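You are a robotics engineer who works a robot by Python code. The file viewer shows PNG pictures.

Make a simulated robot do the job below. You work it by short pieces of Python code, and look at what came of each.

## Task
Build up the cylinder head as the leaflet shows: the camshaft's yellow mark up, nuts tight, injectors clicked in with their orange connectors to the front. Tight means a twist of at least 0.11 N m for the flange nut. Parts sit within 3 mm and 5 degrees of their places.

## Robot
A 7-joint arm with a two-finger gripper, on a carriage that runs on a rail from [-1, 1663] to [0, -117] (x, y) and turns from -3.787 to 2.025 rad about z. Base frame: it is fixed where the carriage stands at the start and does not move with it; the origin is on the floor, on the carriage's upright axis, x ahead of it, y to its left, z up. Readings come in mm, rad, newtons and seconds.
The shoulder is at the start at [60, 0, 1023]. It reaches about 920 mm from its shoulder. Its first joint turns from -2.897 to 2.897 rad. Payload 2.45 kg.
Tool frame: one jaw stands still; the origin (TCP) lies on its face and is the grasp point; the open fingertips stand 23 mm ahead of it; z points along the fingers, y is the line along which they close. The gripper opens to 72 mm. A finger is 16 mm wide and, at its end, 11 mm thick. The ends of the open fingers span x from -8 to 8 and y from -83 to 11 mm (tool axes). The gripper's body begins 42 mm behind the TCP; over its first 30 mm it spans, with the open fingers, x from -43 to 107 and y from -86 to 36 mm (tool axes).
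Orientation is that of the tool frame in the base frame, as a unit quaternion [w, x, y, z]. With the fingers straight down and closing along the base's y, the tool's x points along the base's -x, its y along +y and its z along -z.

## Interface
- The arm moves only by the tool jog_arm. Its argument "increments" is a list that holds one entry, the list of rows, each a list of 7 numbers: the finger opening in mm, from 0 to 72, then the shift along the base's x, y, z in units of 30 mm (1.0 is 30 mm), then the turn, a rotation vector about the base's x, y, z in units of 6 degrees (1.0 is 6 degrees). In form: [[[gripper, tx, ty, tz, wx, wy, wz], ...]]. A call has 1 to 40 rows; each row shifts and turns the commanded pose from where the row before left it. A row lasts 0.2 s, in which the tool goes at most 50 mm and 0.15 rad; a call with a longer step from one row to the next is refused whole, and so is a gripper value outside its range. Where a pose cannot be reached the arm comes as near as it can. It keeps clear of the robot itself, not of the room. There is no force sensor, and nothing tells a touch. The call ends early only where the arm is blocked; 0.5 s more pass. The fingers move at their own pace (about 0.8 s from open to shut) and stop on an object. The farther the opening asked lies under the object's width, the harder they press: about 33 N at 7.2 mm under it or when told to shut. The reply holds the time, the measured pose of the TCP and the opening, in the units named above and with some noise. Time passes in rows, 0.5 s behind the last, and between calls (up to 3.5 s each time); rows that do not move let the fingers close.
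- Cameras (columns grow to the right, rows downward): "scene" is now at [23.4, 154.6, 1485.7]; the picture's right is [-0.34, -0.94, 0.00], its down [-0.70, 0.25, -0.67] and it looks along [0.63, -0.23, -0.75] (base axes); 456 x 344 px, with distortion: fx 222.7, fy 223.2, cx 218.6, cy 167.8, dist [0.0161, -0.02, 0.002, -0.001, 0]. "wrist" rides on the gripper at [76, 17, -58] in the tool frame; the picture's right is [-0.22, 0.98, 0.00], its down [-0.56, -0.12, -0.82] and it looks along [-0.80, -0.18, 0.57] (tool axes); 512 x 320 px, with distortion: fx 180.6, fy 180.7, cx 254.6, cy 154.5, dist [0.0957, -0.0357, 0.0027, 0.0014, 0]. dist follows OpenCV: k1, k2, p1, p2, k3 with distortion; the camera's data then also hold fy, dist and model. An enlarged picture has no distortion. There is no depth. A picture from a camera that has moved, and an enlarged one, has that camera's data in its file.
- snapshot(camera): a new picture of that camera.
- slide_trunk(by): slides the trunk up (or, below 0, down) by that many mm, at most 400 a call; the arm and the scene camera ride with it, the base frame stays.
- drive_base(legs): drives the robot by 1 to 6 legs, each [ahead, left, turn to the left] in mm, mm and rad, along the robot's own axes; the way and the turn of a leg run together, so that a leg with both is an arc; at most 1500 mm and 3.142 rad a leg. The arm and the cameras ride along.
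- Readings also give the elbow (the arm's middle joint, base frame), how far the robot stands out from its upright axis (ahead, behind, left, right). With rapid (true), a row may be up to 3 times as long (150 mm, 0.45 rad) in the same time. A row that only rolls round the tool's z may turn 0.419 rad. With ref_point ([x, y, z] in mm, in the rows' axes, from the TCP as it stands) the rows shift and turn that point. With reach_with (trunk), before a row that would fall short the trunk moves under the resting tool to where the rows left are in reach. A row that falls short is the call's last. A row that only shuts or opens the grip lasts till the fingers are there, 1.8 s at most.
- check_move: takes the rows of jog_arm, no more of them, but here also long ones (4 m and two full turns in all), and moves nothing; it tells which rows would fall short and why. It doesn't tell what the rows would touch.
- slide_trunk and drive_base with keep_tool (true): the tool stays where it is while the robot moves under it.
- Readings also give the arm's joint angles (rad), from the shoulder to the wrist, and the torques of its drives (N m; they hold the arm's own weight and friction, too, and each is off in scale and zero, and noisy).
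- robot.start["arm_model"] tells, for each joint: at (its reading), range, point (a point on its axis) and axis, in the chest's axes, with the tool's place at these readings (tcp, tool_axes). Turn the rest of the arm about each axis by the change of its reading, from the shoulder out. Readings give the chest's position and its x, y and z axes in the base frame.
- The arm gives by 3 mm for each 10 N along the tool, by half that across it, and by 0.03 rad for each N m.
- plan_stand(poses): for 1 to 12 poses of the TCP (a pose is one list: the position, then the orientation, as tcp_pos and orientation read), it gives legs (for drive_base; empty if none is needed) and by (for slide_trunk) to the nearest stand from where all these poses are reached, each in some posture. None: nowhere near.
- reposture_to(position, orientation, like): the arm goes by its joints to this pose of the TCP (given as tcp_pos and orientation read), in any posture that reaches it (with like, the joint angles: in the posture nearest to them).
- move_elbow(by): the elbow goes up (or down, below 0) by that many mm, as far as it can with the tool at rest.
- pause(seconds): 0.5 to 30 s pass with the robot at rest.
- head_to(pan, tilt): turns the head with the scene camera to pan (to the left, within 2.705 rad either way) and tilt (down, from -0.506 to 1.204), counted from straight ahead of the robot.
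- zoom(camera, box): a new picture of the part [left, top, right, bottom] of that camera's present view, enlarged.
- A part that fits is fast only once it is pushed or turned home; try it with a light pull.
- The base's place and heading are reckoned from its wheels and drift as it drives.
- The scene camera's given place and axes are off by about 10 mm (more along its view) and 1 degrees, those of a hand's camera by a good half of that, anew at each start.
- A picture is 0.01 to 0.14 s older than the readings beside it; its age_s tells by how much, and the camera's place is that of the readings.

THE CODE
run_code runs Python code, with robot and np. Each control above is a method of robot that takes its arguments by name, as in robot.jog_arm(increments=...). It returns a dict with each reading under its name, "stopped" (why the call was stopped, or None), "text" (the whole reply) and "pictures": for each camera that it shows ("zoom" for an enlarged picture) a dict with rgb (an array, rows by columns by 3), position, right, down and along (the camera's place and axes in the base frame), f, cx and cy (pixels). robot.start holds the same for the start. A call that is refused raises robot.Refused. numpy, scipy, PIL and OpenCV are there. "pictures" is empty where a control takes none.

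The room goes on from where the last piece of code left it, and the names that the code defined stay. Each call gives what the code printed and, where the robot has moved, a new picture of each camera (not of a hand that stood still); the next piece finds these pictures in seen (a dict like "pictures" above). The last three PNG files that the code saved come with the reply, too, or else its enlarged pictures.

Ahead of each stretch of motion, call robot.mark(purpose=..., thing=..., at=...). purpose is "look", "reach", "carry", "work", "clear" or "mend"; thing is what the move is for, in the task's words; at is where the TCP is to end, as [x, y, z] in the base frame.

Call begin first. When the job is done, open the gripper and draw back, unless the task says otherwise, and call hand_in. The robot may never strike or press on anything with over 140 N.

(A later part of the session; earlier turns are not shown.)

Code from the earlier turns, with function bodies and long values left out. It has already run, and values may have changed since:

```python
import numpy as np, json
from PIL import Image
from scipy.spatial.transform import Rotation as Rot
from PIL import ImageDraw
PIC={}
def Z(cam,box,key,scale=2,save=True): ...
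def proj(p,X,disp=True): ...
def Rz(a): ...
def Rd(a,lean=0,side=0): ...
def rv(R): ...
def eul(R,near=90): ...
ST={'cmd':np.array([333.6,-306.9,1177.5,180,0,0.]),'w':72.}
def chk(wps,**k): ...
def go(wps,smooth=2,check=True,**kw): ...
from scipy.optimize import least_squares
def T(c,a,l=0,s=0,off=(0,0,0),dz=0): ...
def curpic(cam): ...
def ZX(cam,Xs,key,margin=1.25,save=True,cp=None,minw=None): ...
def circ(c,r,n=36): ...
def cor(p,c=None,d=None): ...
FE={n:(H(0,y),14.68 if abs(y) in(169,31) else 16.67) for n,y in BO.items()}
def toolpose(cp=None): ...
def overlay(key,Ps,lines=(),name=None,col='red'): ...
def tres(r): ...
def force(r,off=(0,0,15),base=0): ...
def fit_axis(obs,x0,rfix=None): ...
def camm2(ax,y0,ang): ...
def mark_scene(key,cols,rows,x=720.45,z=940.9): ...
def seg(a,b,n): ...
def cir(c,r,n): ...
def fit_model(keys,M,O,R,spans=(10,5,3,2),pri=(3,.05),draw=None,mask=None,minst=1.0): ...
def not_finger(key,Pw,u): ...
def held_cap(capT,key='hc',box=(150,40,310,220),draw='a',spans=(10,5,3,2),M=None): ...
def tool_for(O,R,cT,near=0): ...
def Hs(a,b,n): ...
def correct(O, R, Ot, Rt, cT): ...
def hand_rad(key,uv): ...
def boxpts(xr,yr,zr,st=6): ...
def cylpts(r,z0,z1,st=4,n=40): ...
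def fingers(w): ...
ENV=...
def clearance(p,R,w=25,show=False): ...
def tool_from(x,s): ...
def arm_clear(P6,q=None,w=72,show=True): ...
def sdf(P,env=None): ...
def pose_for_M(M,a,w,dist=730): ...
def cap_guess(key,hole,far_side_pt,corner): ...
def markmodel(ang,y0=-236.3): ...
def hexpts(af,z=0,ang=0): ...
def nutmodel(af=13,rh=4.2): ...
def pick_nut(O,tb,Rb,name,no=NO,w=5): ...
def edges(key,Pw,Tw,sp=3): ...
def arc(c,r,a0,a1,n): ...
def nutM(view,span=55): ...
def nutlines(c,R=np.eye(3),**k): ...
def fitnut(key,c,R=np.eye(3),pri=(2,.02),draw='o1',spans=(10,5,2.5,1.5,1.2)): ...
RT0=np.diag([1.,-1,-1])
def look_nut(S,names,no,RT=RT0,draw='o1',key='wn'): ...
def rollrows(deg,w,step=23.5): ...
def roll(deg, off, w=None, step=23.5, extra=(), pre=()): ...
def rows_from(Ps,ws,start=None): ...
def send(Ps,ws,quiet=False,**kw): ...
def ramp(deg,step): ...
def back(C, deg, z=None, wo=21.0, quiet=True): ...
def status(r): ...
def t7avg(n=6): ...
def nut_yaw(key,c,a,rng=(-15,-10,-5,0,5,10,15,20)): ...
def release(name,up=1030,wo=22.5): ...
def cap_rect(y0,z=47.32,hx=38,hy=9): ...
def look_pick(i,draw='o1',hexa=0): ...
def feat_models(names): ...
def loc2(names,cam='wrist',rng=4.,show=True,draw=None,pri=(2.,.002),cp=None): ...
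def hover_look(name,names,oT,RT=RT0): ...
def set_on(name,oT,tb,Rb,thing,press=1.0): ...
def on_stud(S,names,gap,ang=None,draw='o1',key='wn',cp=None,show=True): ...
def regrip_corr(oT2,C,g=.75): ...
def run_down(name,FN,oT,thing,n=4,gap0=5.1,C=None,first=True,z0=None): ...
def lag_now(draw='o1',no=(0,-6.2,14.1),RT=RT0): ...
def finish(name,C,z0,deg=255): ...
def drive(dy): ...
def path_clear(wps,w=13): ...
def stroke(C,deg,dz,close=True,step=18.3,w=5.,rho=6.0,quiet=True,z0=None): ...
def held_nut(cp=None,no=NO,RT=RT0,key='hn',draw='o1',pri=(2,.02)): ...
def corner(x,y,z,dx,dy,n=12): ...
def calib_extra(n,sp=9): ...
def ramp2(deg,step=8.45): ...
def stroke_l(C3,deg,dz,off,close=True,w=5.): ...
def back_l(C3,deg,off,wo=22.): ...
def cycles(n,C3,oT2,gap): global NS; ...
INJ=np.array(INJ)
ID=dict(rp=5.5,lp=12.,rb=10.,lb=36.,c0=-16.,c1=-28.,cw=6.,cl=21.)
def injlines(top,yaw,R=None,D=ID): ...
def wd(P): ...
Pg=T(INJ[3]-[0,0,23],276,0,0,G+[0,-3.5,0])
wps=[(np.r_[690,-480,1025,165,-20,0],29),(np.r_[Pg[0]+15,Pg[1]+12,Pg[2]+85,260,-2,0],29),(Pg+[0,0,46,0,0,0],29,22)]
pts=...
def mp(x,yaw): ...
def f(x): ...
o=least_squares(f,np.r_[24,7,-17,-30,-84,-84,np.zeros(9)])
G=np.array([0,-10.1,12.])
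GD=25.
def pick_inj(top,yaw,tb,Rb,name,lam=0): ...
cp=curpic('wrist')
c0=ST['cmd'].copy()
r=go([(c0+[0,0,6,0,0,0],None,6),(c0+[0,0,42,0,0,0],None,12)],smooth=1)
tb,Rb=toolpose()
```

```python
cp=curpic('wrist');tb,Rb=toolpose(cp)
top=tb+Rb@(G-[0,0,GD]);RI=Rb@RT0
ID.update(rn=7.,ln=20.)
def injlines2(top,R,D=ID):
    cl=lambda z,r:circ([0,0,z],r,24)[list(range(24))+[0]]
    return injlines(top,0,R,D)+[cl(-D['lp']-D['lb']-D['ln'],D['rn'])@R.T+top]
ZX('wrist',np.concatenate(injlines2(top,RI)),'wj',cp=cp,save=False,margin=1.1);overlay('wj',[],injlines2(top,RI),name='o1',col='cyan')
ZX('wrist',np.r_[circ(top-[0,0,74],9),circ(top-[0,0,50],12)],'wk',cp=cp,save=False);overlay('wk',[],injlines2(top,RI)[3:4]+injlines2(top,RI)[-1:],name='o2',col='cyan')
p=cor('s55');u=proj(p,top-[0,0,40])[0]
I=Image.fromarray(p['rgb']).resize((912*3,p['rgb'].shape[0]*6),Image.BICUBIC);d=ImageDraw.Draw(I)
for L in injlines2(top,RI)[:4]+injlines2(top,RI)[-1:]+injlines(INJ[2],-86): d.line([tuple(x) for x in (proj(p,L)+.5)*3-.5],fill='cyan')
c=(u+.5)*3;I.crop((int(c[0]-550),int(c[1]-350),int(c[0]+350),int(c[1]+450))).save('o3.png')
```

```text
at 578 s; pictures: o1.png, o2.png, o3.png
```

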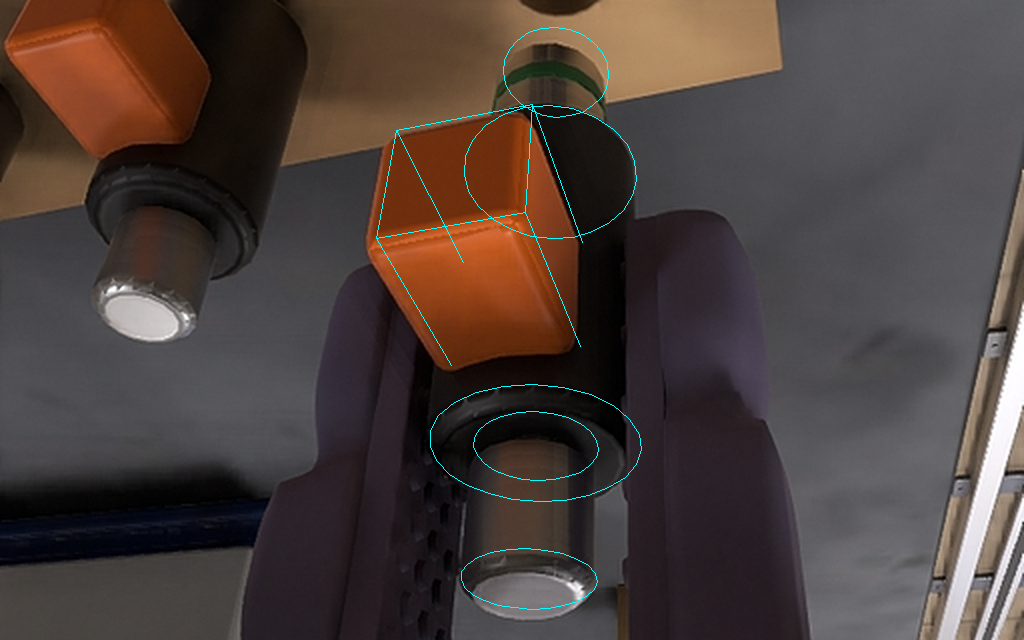

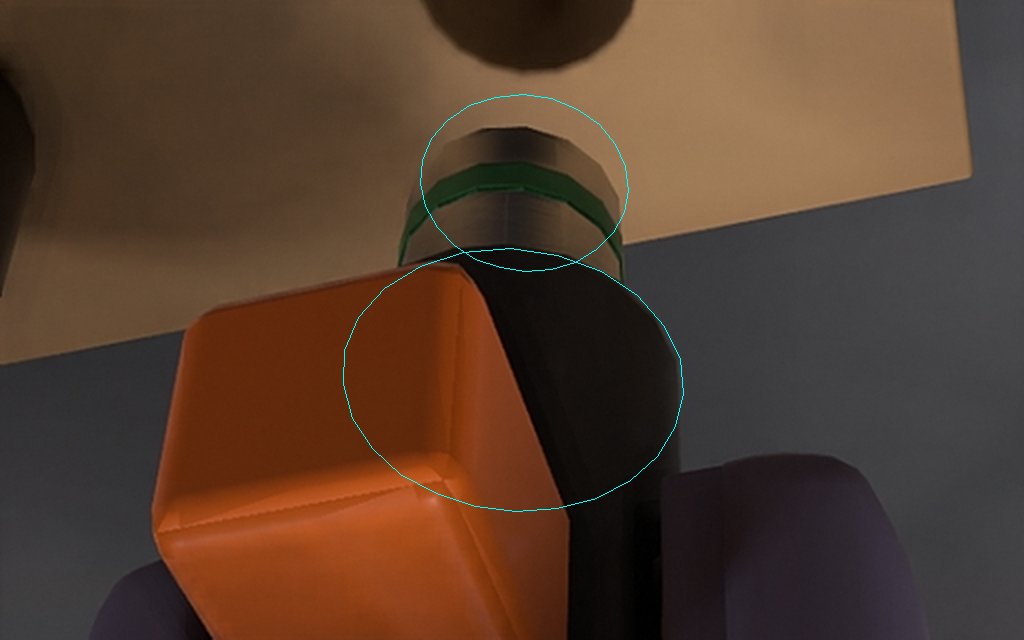

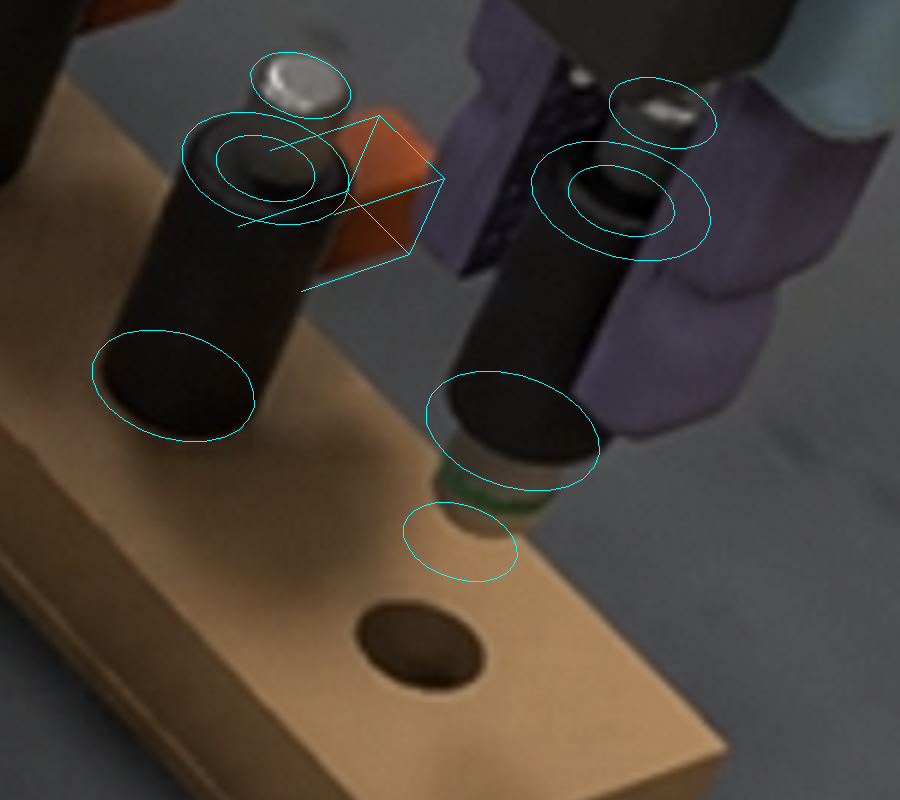

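```python
for i in range(3): ZX('wrist',np.concatenate(injlines(INJ[i],-86)),'wq%d'%i,cp=cp,save=False,margin=1.15)
ZX('wrist',circ(INJ[3]-[0,0,53],12),'wq3',cp=cp,save=False)
DN=['rt','rp','zb0','rb','zb1','cl','cw','c0','c1','rn','zo0','zo1','zn']
DV=np.array([4.7,6.1,-15.,10.3,-53.,25.3,6.5,-20.,-33.5,7.,-62.,-64.5,-69.5])
def injM(D,cam,nozzle=False):
    # cam: camera position in the injector frame (origin top centre, x along the connector)
    rt,rp,zb0,rb,zb1,cl,cw,c0,c1,rn,zo0,zo1,zn=D;va=np.degrees(np.arctan2(cam[1],cam[0]));dist=np.hypot(cam[0],cam[1]);M=[cir([0,0,0],rt,24)]
    def sil(r,z0,z1,n):
        out=[]
        for s in (-1,1):
            t=np.radians(va)+s*np.arccos(r/dist);p=np.array([r*np.cos(t),r*np.sin(t),0]);out.append(seg(p+[0,0,z0],p+[0,0,z1],n))
        return out
    M+=sil(rp,-2.5,-8,5)+sil(rb,-18,-50,12)+[arc([0,0,zb1],rb,va-75,va+75,20)]
    s=1 if cam[1]>0 else -1
    M+=[seg([cl,-cw*.7,c1],[cl,cw*.7,c1],8),seg([cl,-s*cw,c0-2],[cl,-s*cw,c1+2],8),seg([12,-s*cw,c0],[cl-2,-s*cw,c0],8),seg([12,s*cw,c1],[cl-2,s*cw,c1],8)]
    if nozzle: M+=[arc([0,0,zo0],rn+.15,va-60,va+70,14),arc([0,0,zo1],rn+.15,va-60,va+70,14),arc([0,0,zn],rn,va-65,va+65,14)]
    return np.concatenate(M)
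def viewM(D,key,top,R,nozzle=False):
    M=injM(D,(cor(key)['position']-top)@R,nozzle);return M[:,:3]@R.T+top,M[:,3:]@R.T
def drawM(D,key,top,R,name,nozzle=False): overlay(key,viewM(D,key,top,R,nozzle)[0],name=name,col='cyan')
def unpack(x):
    D=x[:13];base=INJ[2]+x[13:16];ro=np.radians(x[16]);u=np.array([np.cos(ro),np.sin(ro),0])
    V=[('wq%d'%i,base+u*50*(2-i),Rz(np.radians(x[17+i])),False) for i in range(3)]
    tp=top+x[20:23];Rh=Rot.from_rotvec(np.radians(x[23:26])).as_matrix()@RI
    V+=[('wj',tp,Rh,True),('wk',tp,Rh,True)]
    V+=[('w51a',INJ[0]+x[26:29],Rz(np.radians(x[17])),False),('wi1',INJ[1]+x[29:32],Rz(np.radians(x[18])),False)]
    return D,V
x=np.r_[DV,0,0,0,4.2,-86,-86,-86,np.zeros(12)];x0=x.copy();sig=np.r_[np.full(13,2.),2,2,2,1,3,3,3,2,2,2,1,1,2,np.full(6,1.5)]
for sp in [14,10,7,5,3,2,1.5]:
    D,V=unpack(x);E=[]
    for k,tp,R,nz in V:
        P_,T_=viewM(D,k,tp,R,nz);e_,n_,ok=edges(k,P_,T_,sp);u=proj(cor(k),P_,False);ok&=(u[:,0]>4)&(u[:,0]<508)&(u[:,1]>4)&(u[:,1]<316);E.append((e_,n_,ok))
    def f(x):
        D,V=unpack(x);res=[]
        for (k,tp,R,nz),(e_,n_,ok) in zip(V,E):
            e=((proj(cor(k),viewM(D,k,tp,R,nz)[0],False)-e_)*n_).sum(1)[ok]/max(.6,sp/4);res.append(np.sign(e)*np.sqrt(np.log1p(e**2)))
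        return np.r_[np.concatenate(res),(x-x0)/sig]
    x=least_squares(f,x).x
print(dict(zip(DN,np.round(x[:13],2))));print(x[13:20],x[20:26],x[26:]);D,V=unpack(x)
drawM(D,*V[2][:3],'o1');drawM(D,*V[3][:3],'o2',True);drawM(D,*V[4][:3],'o3',True)
```

```text
{'rt': np.float64(4.77), 'rp': np.float64(5.9), 'zb0': np.float64(-15.0), 'rb': np.float64(10.36), 'zb1': np.float64(-54.17), 'cl': np.float64(25.36), 'cw': np.float64(6.5), 'c0': np.float64(-19.5), 'c1': np.float64(-33.1), 'rn': np.float64(6.85), 'zo0': np.float64(-63.57), 'zo1': np.float64(-66.39), 'zn': np.float64(-70.08)}
[ -1.56  -0.54   1.28   4.21 -86.23 -85.85 -85.99] [-0.39 -2.35  2.72 -0.09 -0.31  0.13] [-0.09 -0.77  0.18 -1.49 -1.34  1.87]
at 578 s; pictures: o1.png, o2.png, o3.png
```

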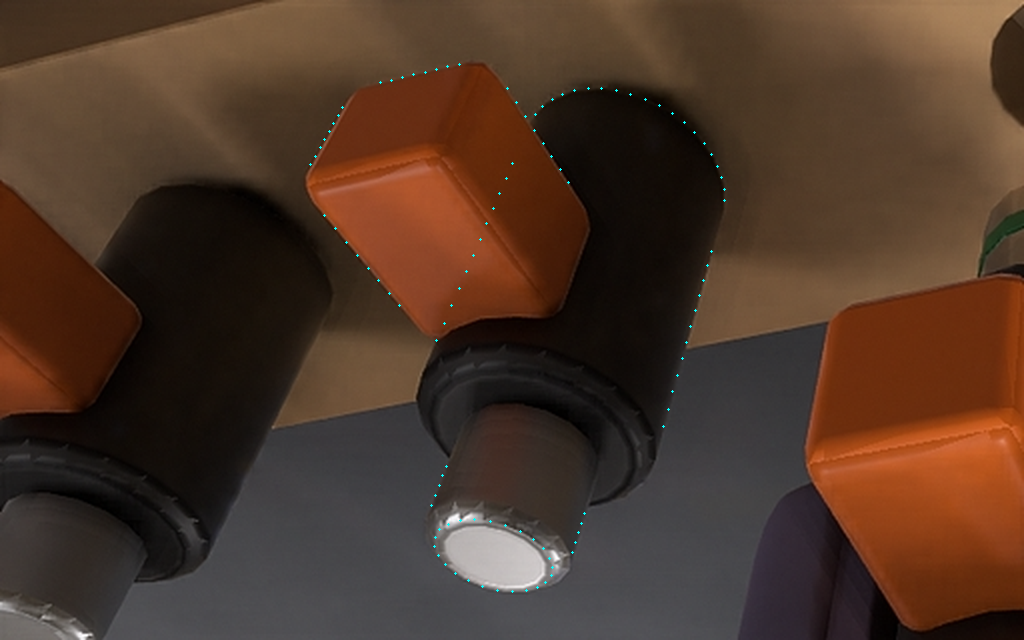

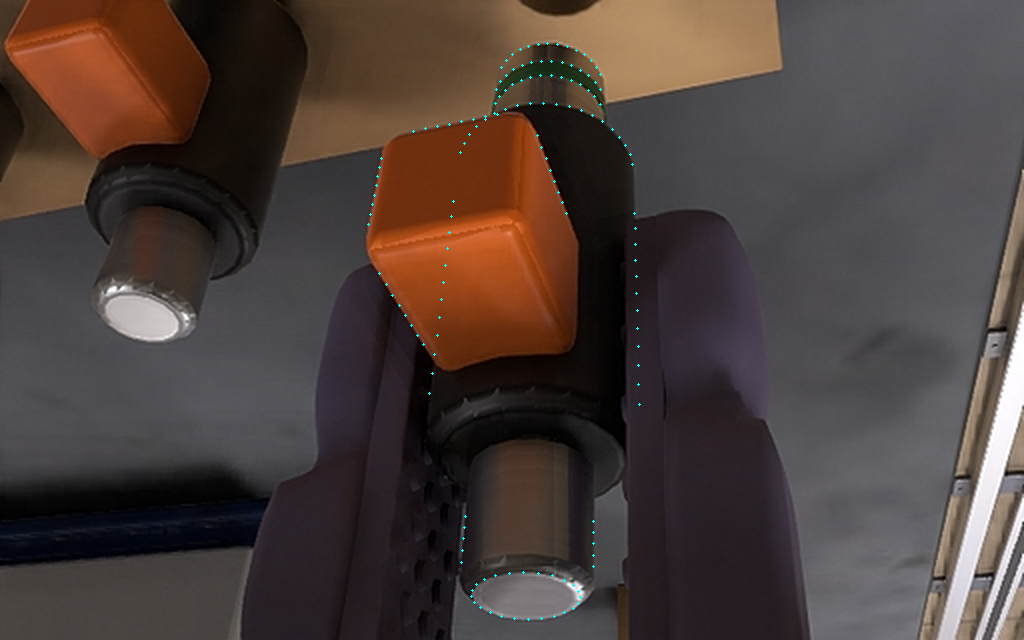

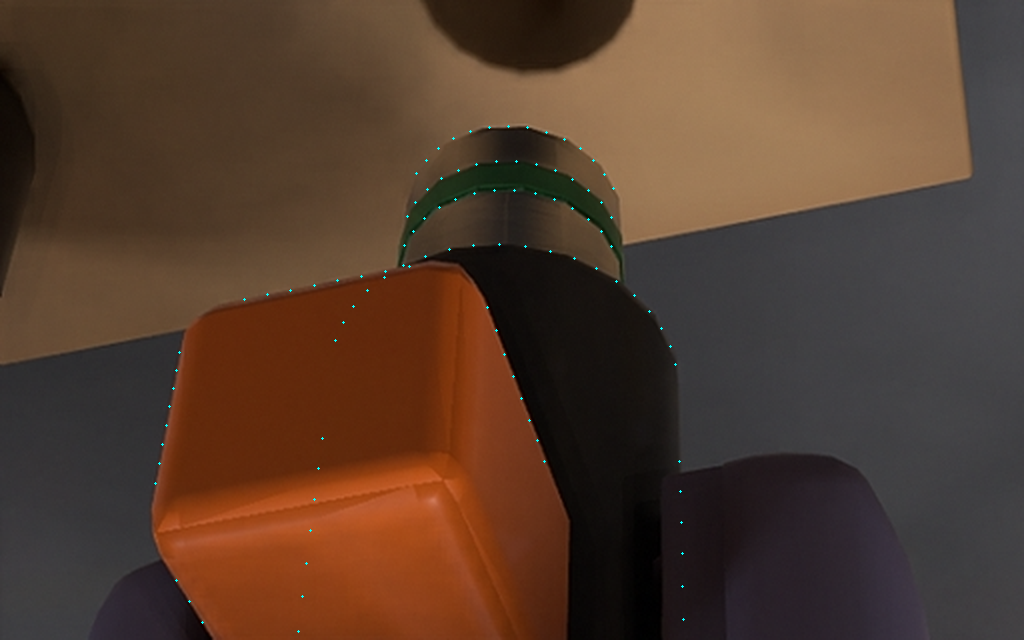

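```python
DV=x[:13].copy();ZN=-DV[12];ZB=-DV[4]
tpw,Rh=V[3][1],V[3][2];tT=(tpw-tb)@Rb;RT=Rb.T@Rh;print('top in tool',tT,'tip',tT+RT@[0,0,-ZN],np.degrees(rv(RT@RT0.T)))
INJ2=np.array([V[i][1] for i in range(3)]);print(INJ2)
def fit_inj(keys,top,R,nozzle=True,spans=(7,4,2.5,1.5,1.2),sig=(2,2,2,1,1,2),hide=True):
    x=np.zeros(6);sig=np.array(sig,float)
    def pose(x): return top+x[:3],Rot.from_rotvec(np.radians(x[3:])).as_matrix()@R
    for sp in spans:
        E=[]
        for k in keys:
            P_,T_=viewM(DV,k,*pose(x),nozzle);e_,n_,ok=edges(k,P_,T_,sp);u=proj(cor(k),P_,False);h,w=PIC[k]['rgb'].shape[:2]
            ok&=(u[:,0]>4)&(u[:,0]<w-4)&(u[:,1]>4)&(u[:,1]<h-4)&not_finger(k,None,u);E.append((e_,n_,ok))
        def rs(x): return np.concatenate([((proj(cor(k),viewM(DV,k,*pose(x),nozzle)[0],False)-e_)*n_).sum(1)[ok] for k,(e_,n_,ok) in zip(keys,E)])
        def f(x):
            e=rs(x)/max(.6,sp/4);return np.r_[np.sign(e)*np.sqrt(np.log1p(e**2)),x/sig]
        x=least_squares(f,x).x
    return *pose(x),int((abs(rs(x))<.7).sum())
def held_inj(cp,tT,RT,nozzle=True,draw='o2',multi=False):
    tb,Rb=toolpose(cp);top=tb+Rb@tT;R=Rb@RT
    ZX('wrist',np.concatenate(injlines2(top,R)),'wj',cp=cp,save=False,margin=1.1);ZX('wrist',np.r_[circ(top+R@[0,0,-74],9),circ(top+R@[0,0,-50],12)],'wk',cp=cp,save=False)
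    ds=[(0,0,0)]+([(0,0,1.5),(0,0,-1.5),(1.5,0,0),(-1.5,0,0)] if multi else [])
    top,R,n=max([fit_inj(['wj','wk'],top+R@np.array(d,float),R,nozzle) for d in ds],key=lambda t:t[2])
    if draw: drawM(DV,'wj',top,R,draw,nozzle)
    tT=(top-tb)@Rb;RT=Rb.T@R
    print('inj top in tool',tT,'tip in tool',tT+RT@[0,0,-ZN],'| world top',top,'tip',top+R@[0,0,-ZN],'yaw,tilts',np.degrees(Rot.from_matrix(R).as_euler('ZYX')),n)
    return tT,RT,top,R
del ENV['I3'];ID['ln']=16
def inj_pose(hole,h,tT,RT,near=180):
    # tool pose that holds the injector upright, connector to the front, nozzle tip h above the deck
    Rt=Rz(np.radians(180.1))@RT.T;top=FE[hole][0]+[0,0,ZN+h];return np.r_[top-Rt@tT,eul(Rt,near)]
Ph=inj_pose('inj1',12,tT,RT);print(Ph);c0=ST['cmd'].copy()
wps=[(np.r_[570,-500,975,256,0,0],None),(np.r_[625,-310,1000,222,0,0],None),(Ph+[-6,-22,14,6,0,0],None),(Ph,None,14)]
print(chk(wps),path_clear(wps,21))
r=go(wps)
cp=loc2(['inj1','NsLf','NsLb','inj2','NsMf'])
tT,RT,top,R=held_inj(cp,tT,RT);print('tip-hole',top+R@[0,0,-ZN]-FE['inj1'][0])
overlay('wk',[],[circ(FE['inj1'][0],7.36)],name='o1')
```

```text
top in tool [  2.31  -9.54 -15.72] tip [ 2.45 -9.92 54.36] [ 0.31  0.11 -0.13]
[[ 682.04 -587.85  878.43]
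 [ 632.18 -591.52  878.43]
 [ 582.31 -595.2   878.43]]
[666.96 -76.27 980.65 179.97  -0.11  -0.31]
('every row is in reach', 18) [18.8, 51.2, 19.7, 17.3]
t 582.1 meas [666.4 -76.5 980.3] [180.23  -0.12  -0.34] err [-0.56 -0.23 -0.35  0.26 -0.01 -0.04] w 19.7 stop None
   q [0.375, 1.014, 0.813, 1.398, -1.124, 1.246, 0.234] tau [1.11, -25.63, 5.59, -5.54, -0.17, 0.07, -0.01] chest [-0.3, -113.7, 1102.7]
loc2 [ 1.03  0.61 -0.24] [-0.08  0.09  0.17] {'inj1': (27, 48), 'NsLf': (54, 60), 'NsLb': (58, 60), 'inj2': (27, 48), 'NsMf': (56, 60)}
inj top in tool [  1.92  -9.75 -14.87] tip in tool [ 1.94 -9.9  55.21] | world top [666.04 -86.63 993.89] tip [666.25 -86.28 923.81] yaw,tilts [-175.16    0.19   -0.27] 163
tip-hole [ 1.64 -0.38  9.58]
at 582 s; pictures: scene, wrist, o2.png, o1.png
```

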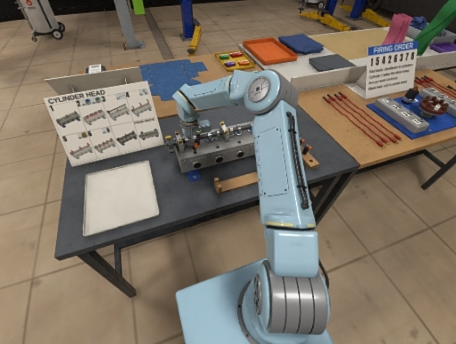

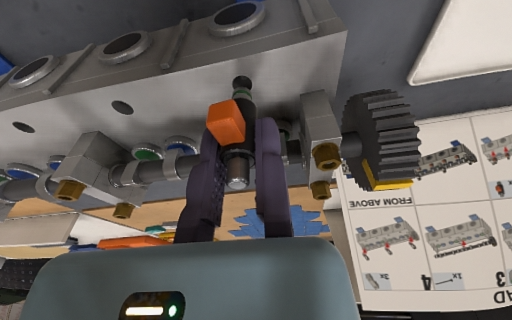

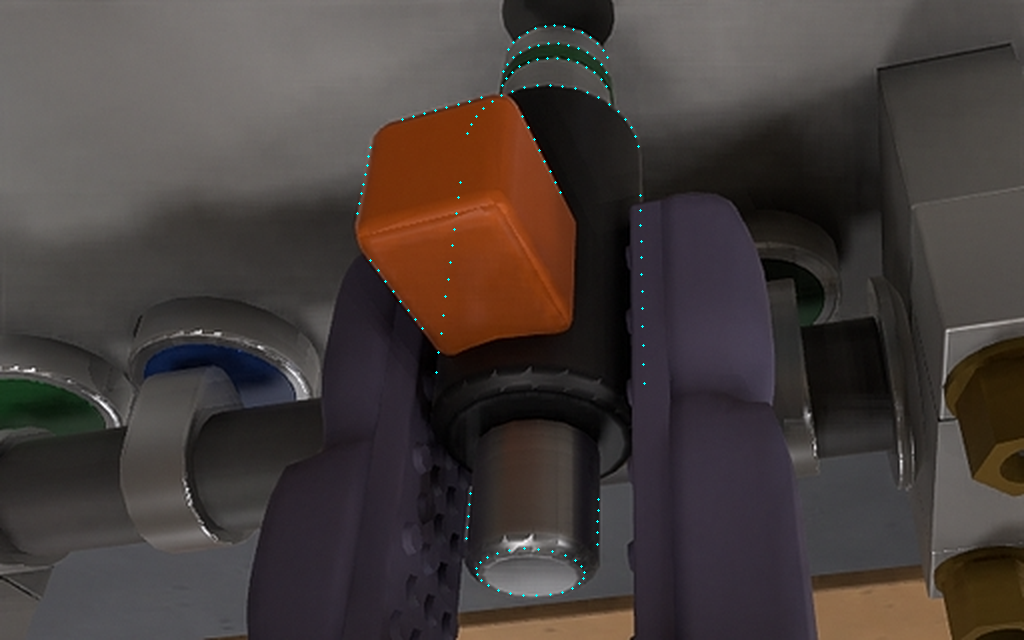

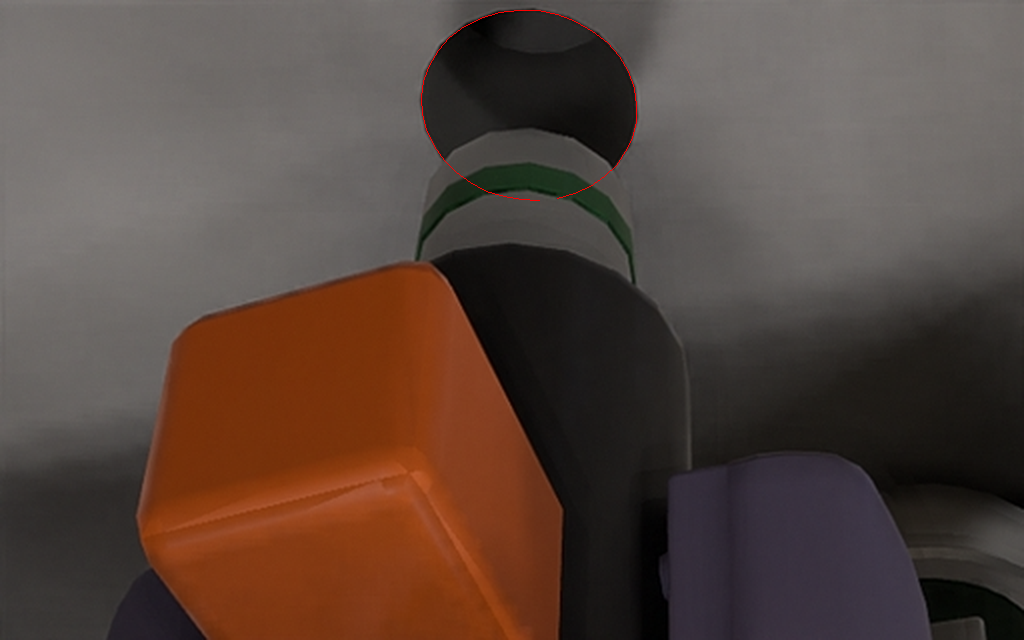

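```python
def corr_inj(hole,h,top,R,tb,Rb,yaw=180.1,tilt=1.):
    # commanded pose that brings the measured injector upright with its tip h above the hole
    c0=ST['cmd'];Rt=Rz(np.radians(yaw));dR=Rt@R.T
    tip=top+R@[0,0,-ZN];tb2=FE[hole][0]+[0,0,h]+dR@(tb-tip)
    return np.r_[c0[:3]+tb2-tb,eul(dR@Rd(*c0[3:]),c0[3])]
tb,Rb=toolpose(cp);P=corr_inj('inj1',2.5,top,R,tb,Rb);print(P)
r=go([(P,None,3.6)],smooth=1)
FN=['inj1','NsLf','NsLb','inj2','NsMf']
def look_inj(hole,FN,tT,RT,nozzle=True,multi=False):
    cp=loc2(FN);tT,RT,top,R=held_inj(cp,tT,RT,nozzle,multi=multi);tb,Rb=toolpose(cp)
    print('tip-hole',top+R@[0,0,-ZN]-FE[hole][0],'shoulder above deck',round((top+R@[0,0,-ZB])[2]-914.23,2),'tool-cmd',tb-ST['cmd'][:3])
    overlay('wk',[],[circ(FE[hole][0],7.36)],name='o1');return tT,RT,top,R,tb,Rb
tT,RT,top,R,tb,Rb=look_inj('inj1',FN,tT,RT);B0=tres(r);print(force(r))
```

```text
[666.28 -75.8  973.51 175.23   0.06  -0.02]
t 582.7 meas [667.7 -76.4 972.9] [175.53  -0.     0.  ] err [ 1.42 -0.6  -0.61  0.3  -0.06  0.02] w 19.7 stop None
   q [0.363, 1.018, 0.792, 1.401, -1.119, 1.232, 0.321] tau [1.34, -25.99, 5.66, -6.34, -0.13, 0.07, -0.03] chest [-0.1, -113.6, 1102.7]
loc2 [ 0.03  0.77 -0.35] [-0.    0.04  0.11] {'inj1': (12, 48), 'NsLf': (53, 60), 'NsLb': (59, 60), 'inj2': (34, 48), 'NsMf': (58, 60)}
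inj top in tool [  1.92  -9.77 -14.85] tip in tool [ 1.91 -9.87 55.23] | world top [664.56 -85.94 986.46] tip [664.56 -86.16 916.38] yaw,tilts [-179.82    0.      0.18] 171
tip-hole [-0.05 -0.26  2.15] shoulder above deck 18.06 tool-cmd [ 0.94 -0.58 -1.91]
(array([-0.36, -0.06, -1.1 ]), 1.8)
at 583 s; pictures: scene, wrist, o2.png, o1.png
```

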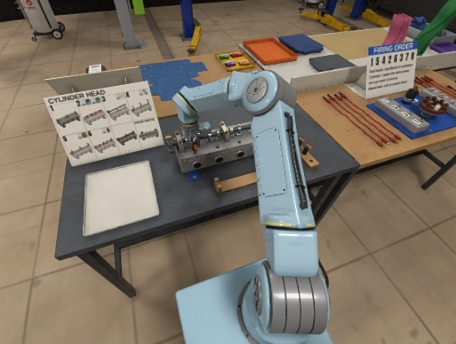

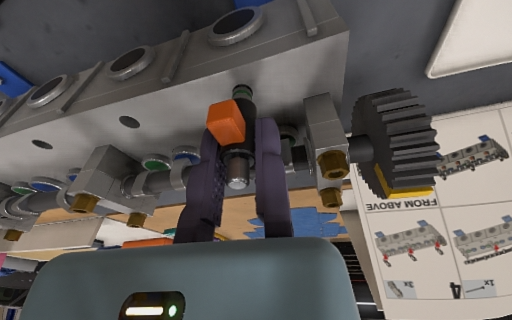

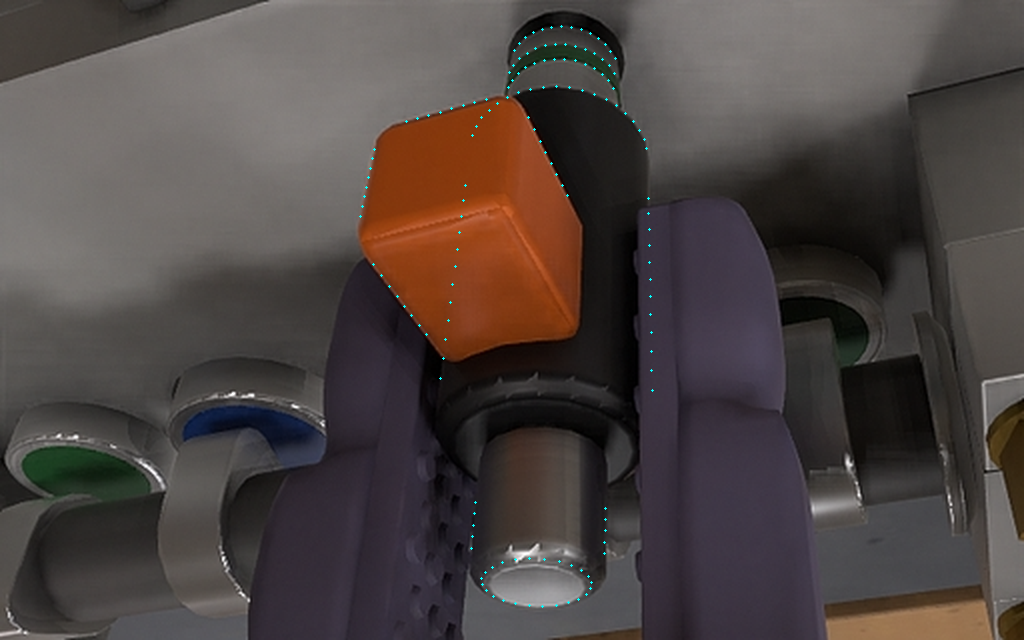

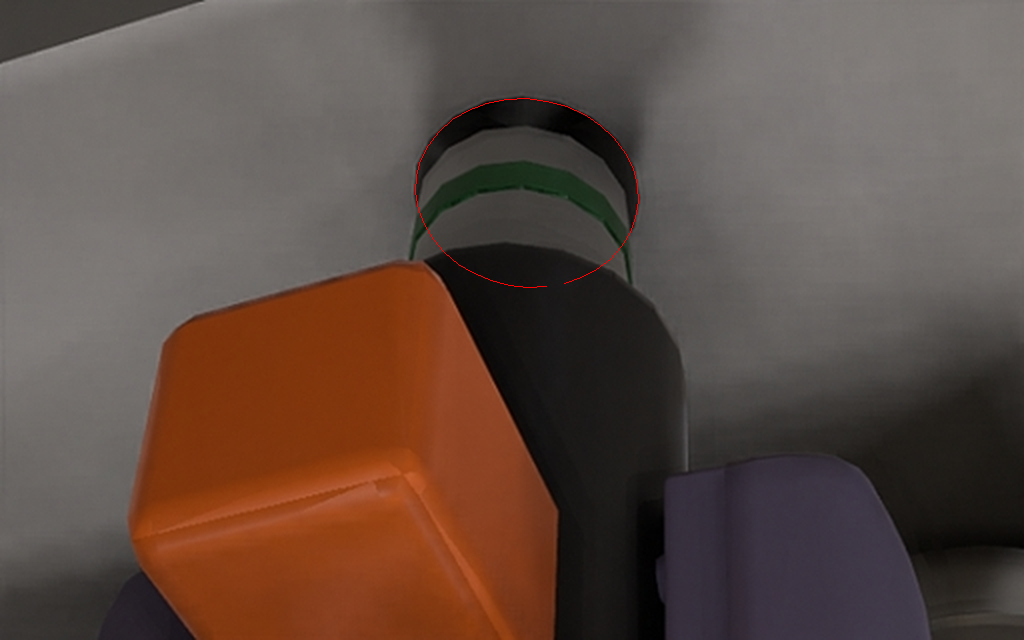

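```python
c0=ST['cmd'].copy();P=c0+[.05,.2,-7,0,0,0]
r=go([(P,None,3.5)],smooth=1);F=force(r,(2,-10,50),B0);print(F)
if F[0][2]<6:
    r=go([(P+[0,0,-9,0,0,0],None,3)],smooth=1);print(force(r,(2,-10,50),B0))
tT,RT,top,R,tb,Rb=look_inj('inj1',FN[1:],tT,RT,nozzle=False)
```

```text
t 583.8 meas [666.  -76.6 966.2] [175.64  -0.     0.  ] err [-0.33 -1.   -0.31  0.41 -0.06  0.02] w 19.7 stop None
   q [0.361, 1.026, 0.787, 1.403, -1.121, 1.22, 0.328] tau [1.5, -26.29, 5.57, -5.52, -0.05, 0.01, -0.01] chest [-0.3, -113.6, 1102.7]
(array([ 0.09, -0.28,  0.77]), 2.7)
t 584.8 meas [665.7 -76.9 956.6] [175.64  -0.     0.  ] err [-0.63 -1.3  -0.91  0.41 -0.06  0.02] w 19.7 stop None
   q [0.358, 1.038, 0.78, 1.408, -1.122, 1.201, 0.342] tau [0.2, -25.44, 5.12, -5.37, -0.21, 0.15, -0.03] chest [-0.3, -113.6, 1102.7]
(array([0.21, 0.04, 1.97]), 4.0)
loc2 [ 1.6  -0.88 -0.18] [0.08 0.17 0.09] {'NsLf': (55, 60), 'NsLb': (57, 60), 'inj2': (31, 48), 'NsMf': (59, 60)}
inj top in tool [  1.97  -9.91 -14.97] tip in tool [ 2.03 -9.91 55.11] | world top [664.13 -85.85 971.11] tip [664.08 -85.89 901.03] yaw,tilts [179.87  -0.04   0.04] 95
tip-hole [ -0.53   0.   -13.2 ] shoulder above deck 2.71 tool-cmd [ 0.51 -0.52 -1.37]
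at 585 s; pictures: scene, wrist, o2.png, o1.png
```

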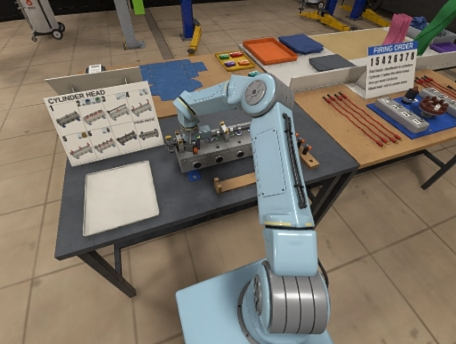

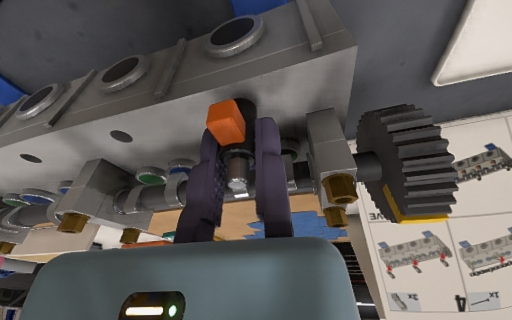

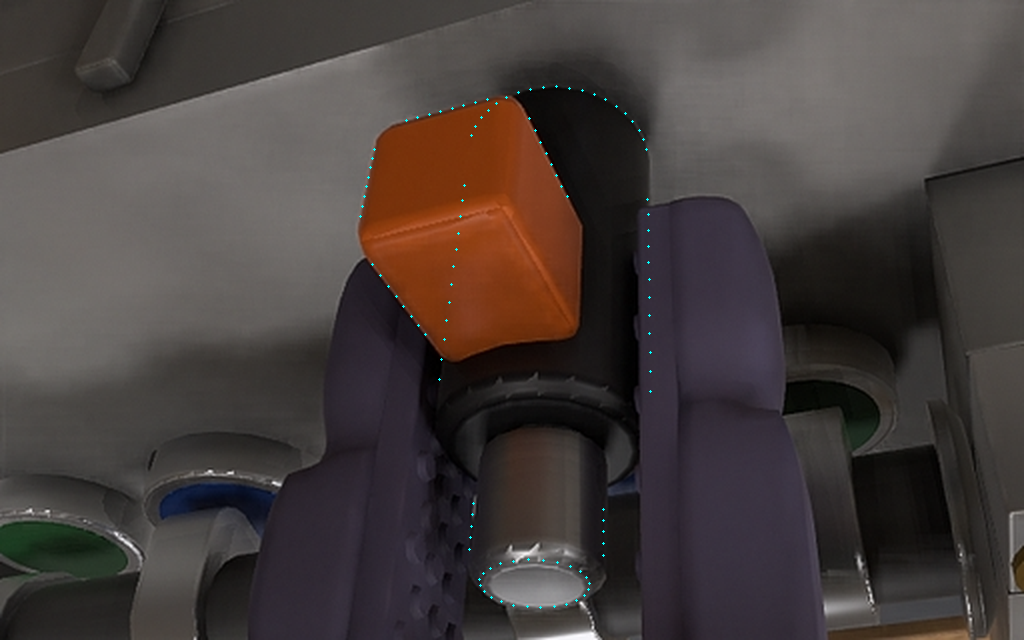

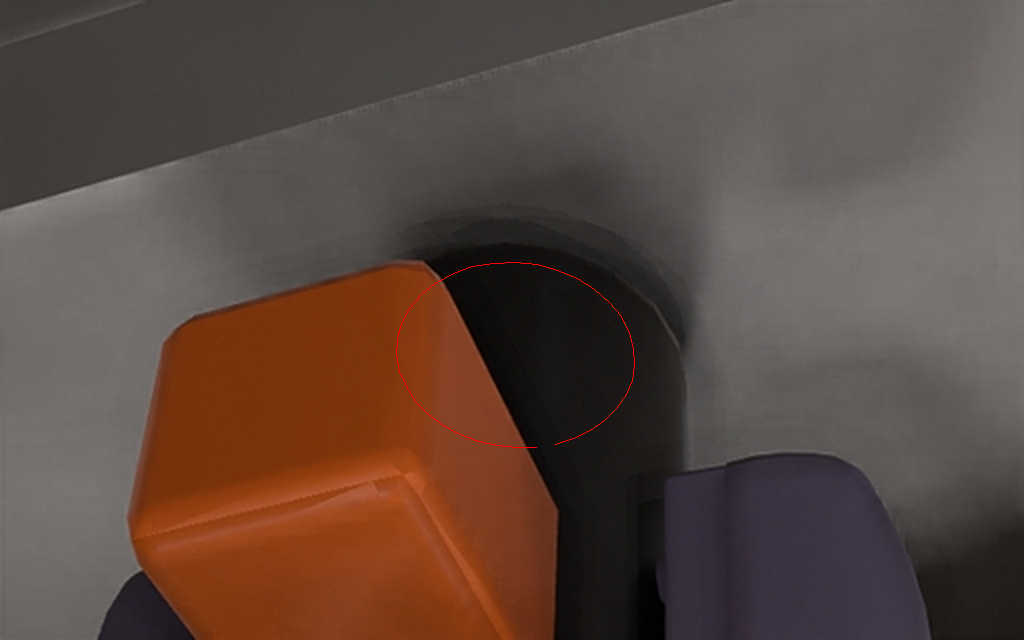

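```python
c0=ST['cmd'].copy()
robot.mark(purpose='work',thing='injector 1',at=[float(x) for x in c0[:3]-[0,0,3]])
for dz in [4,3,3]:
    r=go([(ST['cmd']+[0,0,-dz,0,0,0],None,2)],smooth=1);print('F',force(r,(2,-10,50),B0))
    tT,RT,top,R,tb,Rb=look_inj('inj1',FN[1:],tT,RT,nozzle=False)
    if force(r,(2,-10,50),B0)[0][2]>16: break
```

```text
t 585.4 meas [665.9 -77.1 956. ] [175.64  -0.12   0.11] err [-0.43 -1.5   2.49  0.41 -0.18  0.13] w 19.7 stop None
   q [0.368, 1.049, 0.801, 1.407, -1.15, 1.213, 0.349] tau [0.82, -22.49, 5.56, -4.19, 0.15, 0.44, -0.11] chest [-0.3, -113.7, 1102.4]
F (array([ 1.85, -0.69,  4.8 ]), 3.8)
loc2 [-0.4   0.39 -0.79] [0.09 0.12 0.05] {'NsLf': (55, 60), 'NsLb': (58, 60), 'inj2': (24, 48), 'NsMf': (58, 60)}
inj top in tool [  1.92  -9.9  -15.02] tip in tool [ 2.21 -9.82 55.06] | world top [664.58 -86.17 970.04] tip [664.28 -86.14 899.96] yaw,tilts [179.9   -0.24  -0.03] 103
tip-hole [ -0.33  -0.24 -14.27] shoulder above deck 1.64 tool-cmd [ 0.9  -0.85  1.5 ]
t 586.0 meas [665.9 -77.1 956. ] [175.64  -0.     0.  ] err [-0.43 -1.5   5.49  0.41 -0.06  0.02] w 19.7 stop None
   q [0.367, 1.051, 0.801, 1.405, -1.148, 1.213, 0.347] tau [0.72, -18.97, 3.27, -3.56, -0.09, 0.04, 0.02] chest [-0.4, -114.0, 1102.3]
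F (array([-0.03, -0.14, 12.66]), 2.2)
loc2 [-0.39  0.42 -0.82] [0.07 0.12 0.03] {'NsLf': (56, 60), 'NsLb': (58, 60), 'inj2': (15, 48), 'NsMf': (58, 60)}
inj top in tool [  1.9   -9.97 -15.05] tip in tool [ 2.31 -9.83 55.02] | world top [664.61 -86.22 970.07] tip [664.21 -86.13 899.99] yaw,tilts [179.7   -0.33  -0.08] 92
tip-hole [ -0.4   -0.23 -14.24] shoulder above deck 1.67 tool-cmd [ 0.92 -0.84  4.49]
t 586.6 meas [665.9 -77.1 956. ] [175.64  -0.11  -0.  ] err [-0.43 -1.5   8.49  0.41 -0.18  0.02] w 19.7 stop None
   q [0.367, 1.051, 0.799, 1.403, -1.148, 1.213, 0.347] tau [0.18, -15.87, 1.77, -2.53, -0.11, -0.19, 0.06] chest [-0.7, -114.0, 1102.4]
F (array([-0.93, -0.4 , 19.19]), 3.8)
loc2 [-0.4   0.42 -0.82] [0.08 0.13 0.03] {'NsLf': (56, 60), 'NsLb': (58, 60), 'inj2': (14, 48), 'NsMf': (59, 60)}
inj top in tool [  1.94  -9.92 -15.1 ] tip in tool [ 2.3  -9.81 54.98] | world top [664.57 -86.17 970.11] tip [664.22 -86.12 900.03] yaw,tilts [179.79  -0.29  -0.04] 100
tip-hole [ -0.39  -0.22 -14.2 ] shoulder above deck 1.71 tool-cmd [ 0.92 -0.84  7.49]
at 587 s; pictures: scene, wrist, o2.png, o1.png
```

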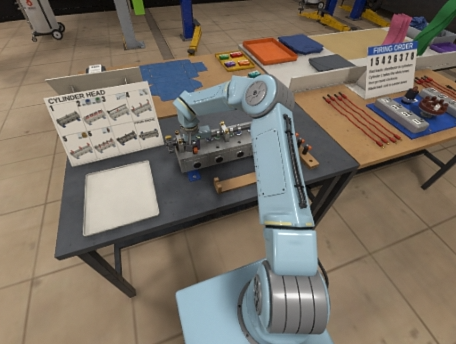

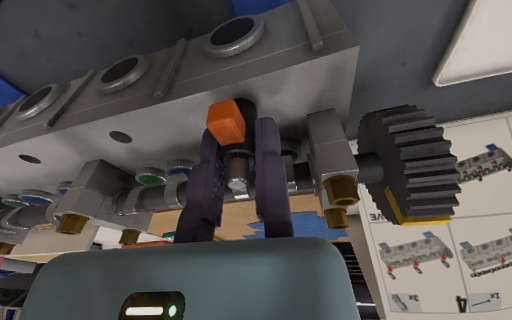

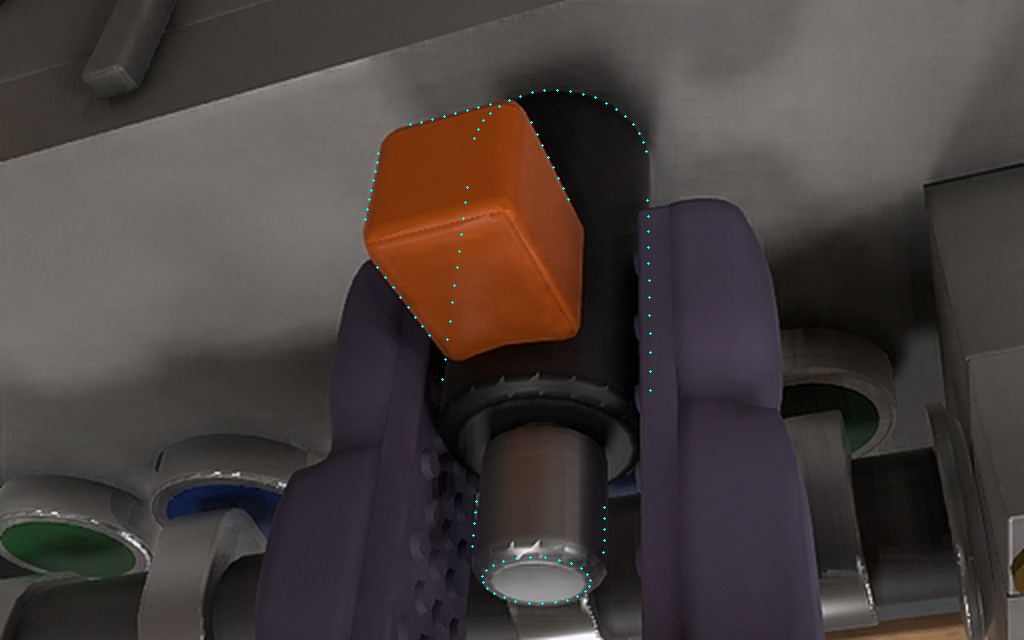

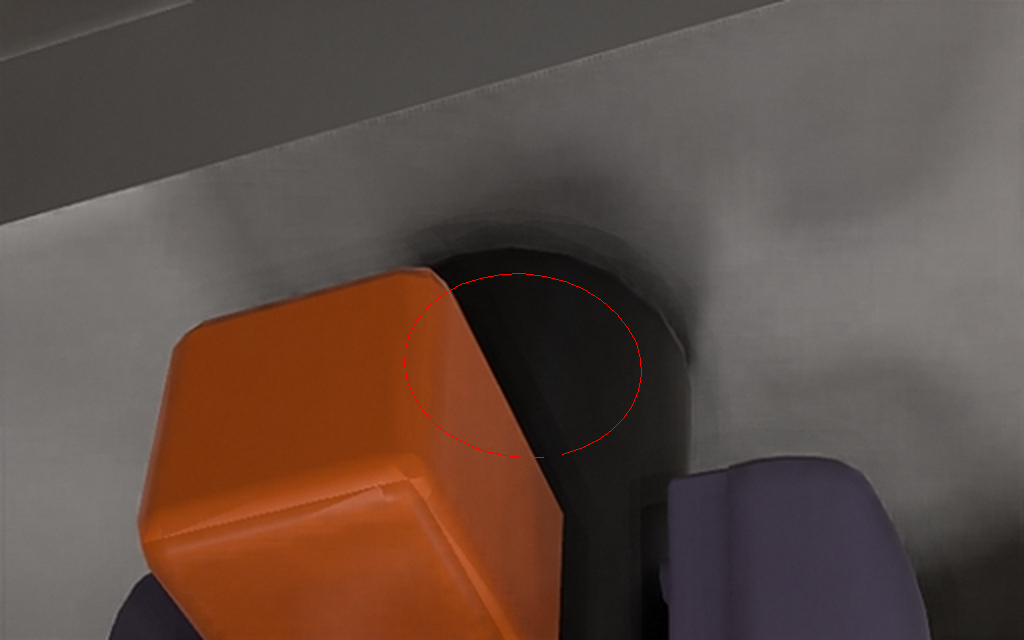

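```python
r=go([(ST['cmd']+[0,0,-4,0,0,0],None,2)],smooth=1);print('F',force(r,(2,-10,50),B0))
tT,RT,top,R,tb,Rb=look_inj('inj1',FN[1:],tT,RT,nozzle=False)
ZX('scene',np.r_[circ(FE['inj1'][0],25),circ(FE['inj1'][0]+[0,0,50],25)],'s56')
```

```text
t 587.2 meas [665.9 -77.  956. ] [175.64  -0.12   0.11] err [-0.43 -1.4  12.49  0.41 -0.18  0.13] w 19.7 stop None
   q [0.365, 1.052, 0.798, 1.4, -1.147, 1.215, 0.346] tau [-0.25, -11.65, 0.64, -0.25, -0.16, -0.49, 0.11] chest [-1.6, -114.1, 1102.8]
F (array([-1.96, -1.07, 27.75]), 5.9)
loc2 [-0.42  0.37 -0.87] [0.06 0.15 0.03] {'NsLf': (56, 60), 'NsLb': (58, 60), 'inj2': (15, 48), 'NsMf': (58, 60)}
inj top in tool [  2.05  -9.79 -15.24] tip in tool [ 2.4  -9.81 54.84] | world top [664.46 -86.   970.25] tip [664.13 -86.11 900.17] yaw,tilts [179.84  -0.27   0.09] 89
tip-hole [ -0.48  -0.21 -14.06] shoulder above deck 1.85 tool-cmd [ 0.91 -0.82 11.48]
at 587 s; pictures: scene, wrist, o2.png, o1.png, s56.png
```

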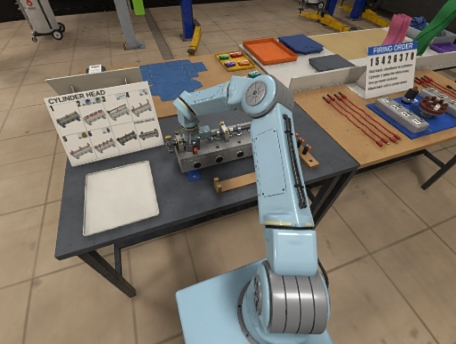

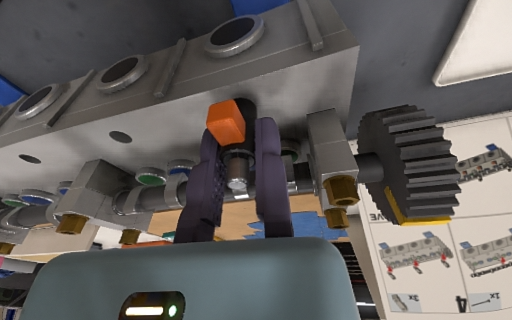

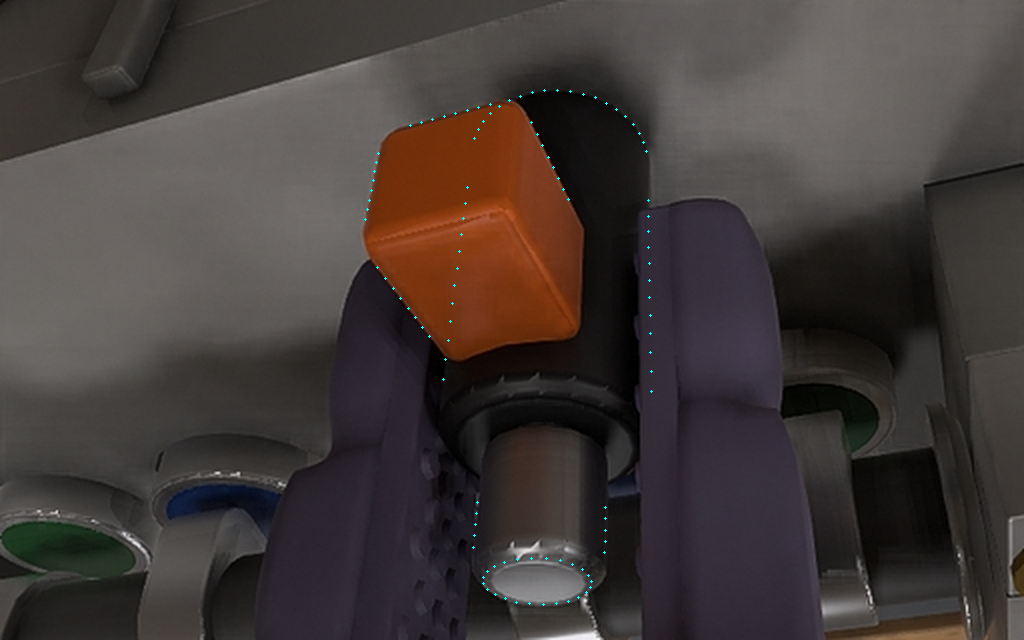

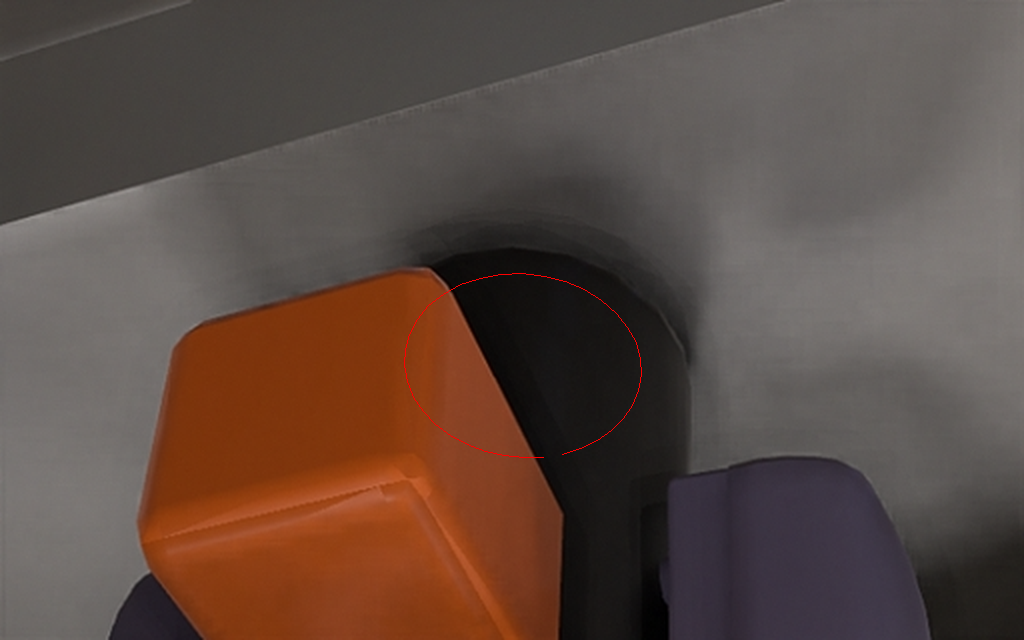

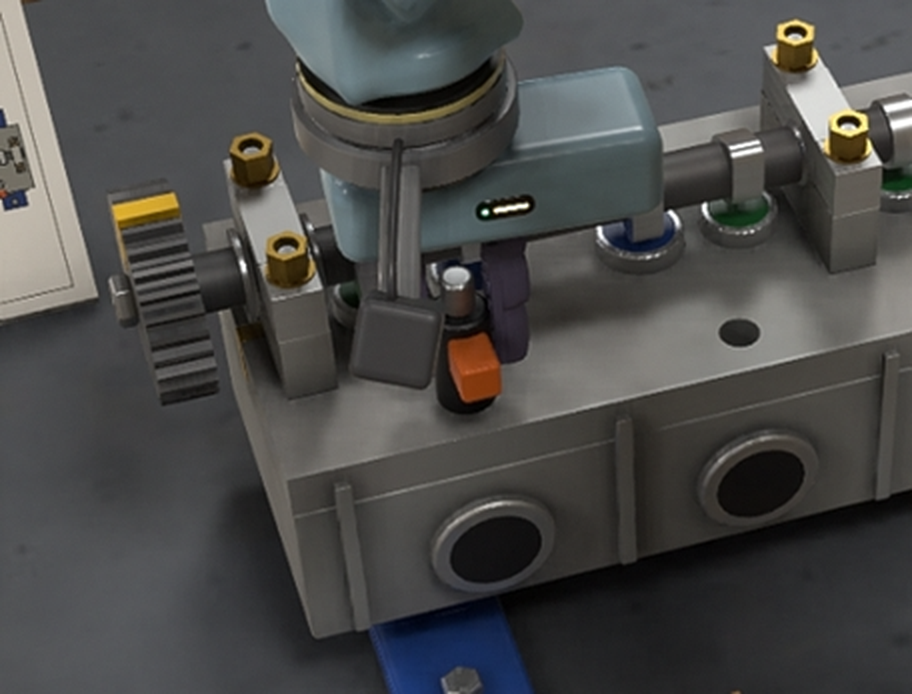

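```python
c0=ST['cmd'].copy()
r=go([(c0+[0,0,12,0,0,0],None,6),(c0+[0,0,16.2,0,0,0],None,2.2)],smooth=1);print('F',force(r,(2,-10,50),B0))
tT,RT,top,R,tb,Rb=look_inj('inj1',FN[1:],tT,RT,nozzle=False)
```

```text
t 588.2 meas [665.9 -77.1 956. ] [175.64  -0.11  -0.  ] err [-0.43 -1.5  -3.71  0.41 -0.18  0.02] w 19.7 stop None
   q [0.367, 1.044, 0.796, 1.41, -1.141, 1.208, 0.349] tau [1.22, -29.82, 6.99, -5.49, 0.27, 0.58, 0.07] chest [0.5, -113.6, 1102.0]
F (array([ 2.95, -0.49, -5.98]), 3.9)
loc2 [-0.42  0.44 -0.83] [0.06 0.14 0.03] {'NsLf': (55, 60), 'NsLb': (58, 60), 'inj2': (21, 48), 'NsMf': (58, 60)}
inj top in tool [  1.93  -9.89 -15.06] tip in tool [ 2.23 -9.77 55.02] | world top [664.56 -86.19 970.08] tip [664.3 -86.1 900. ] yaw,tilts [179.96  -0.22  -0.07] 98
tip-hole [ -0.31  -0.2  -14.23] shoulder above deck 1.68 tool-cmd [ 0.9  -0.88 -4.7 ]
at 588 s; pictures: scene, wrist, o2.png, o1.png
```

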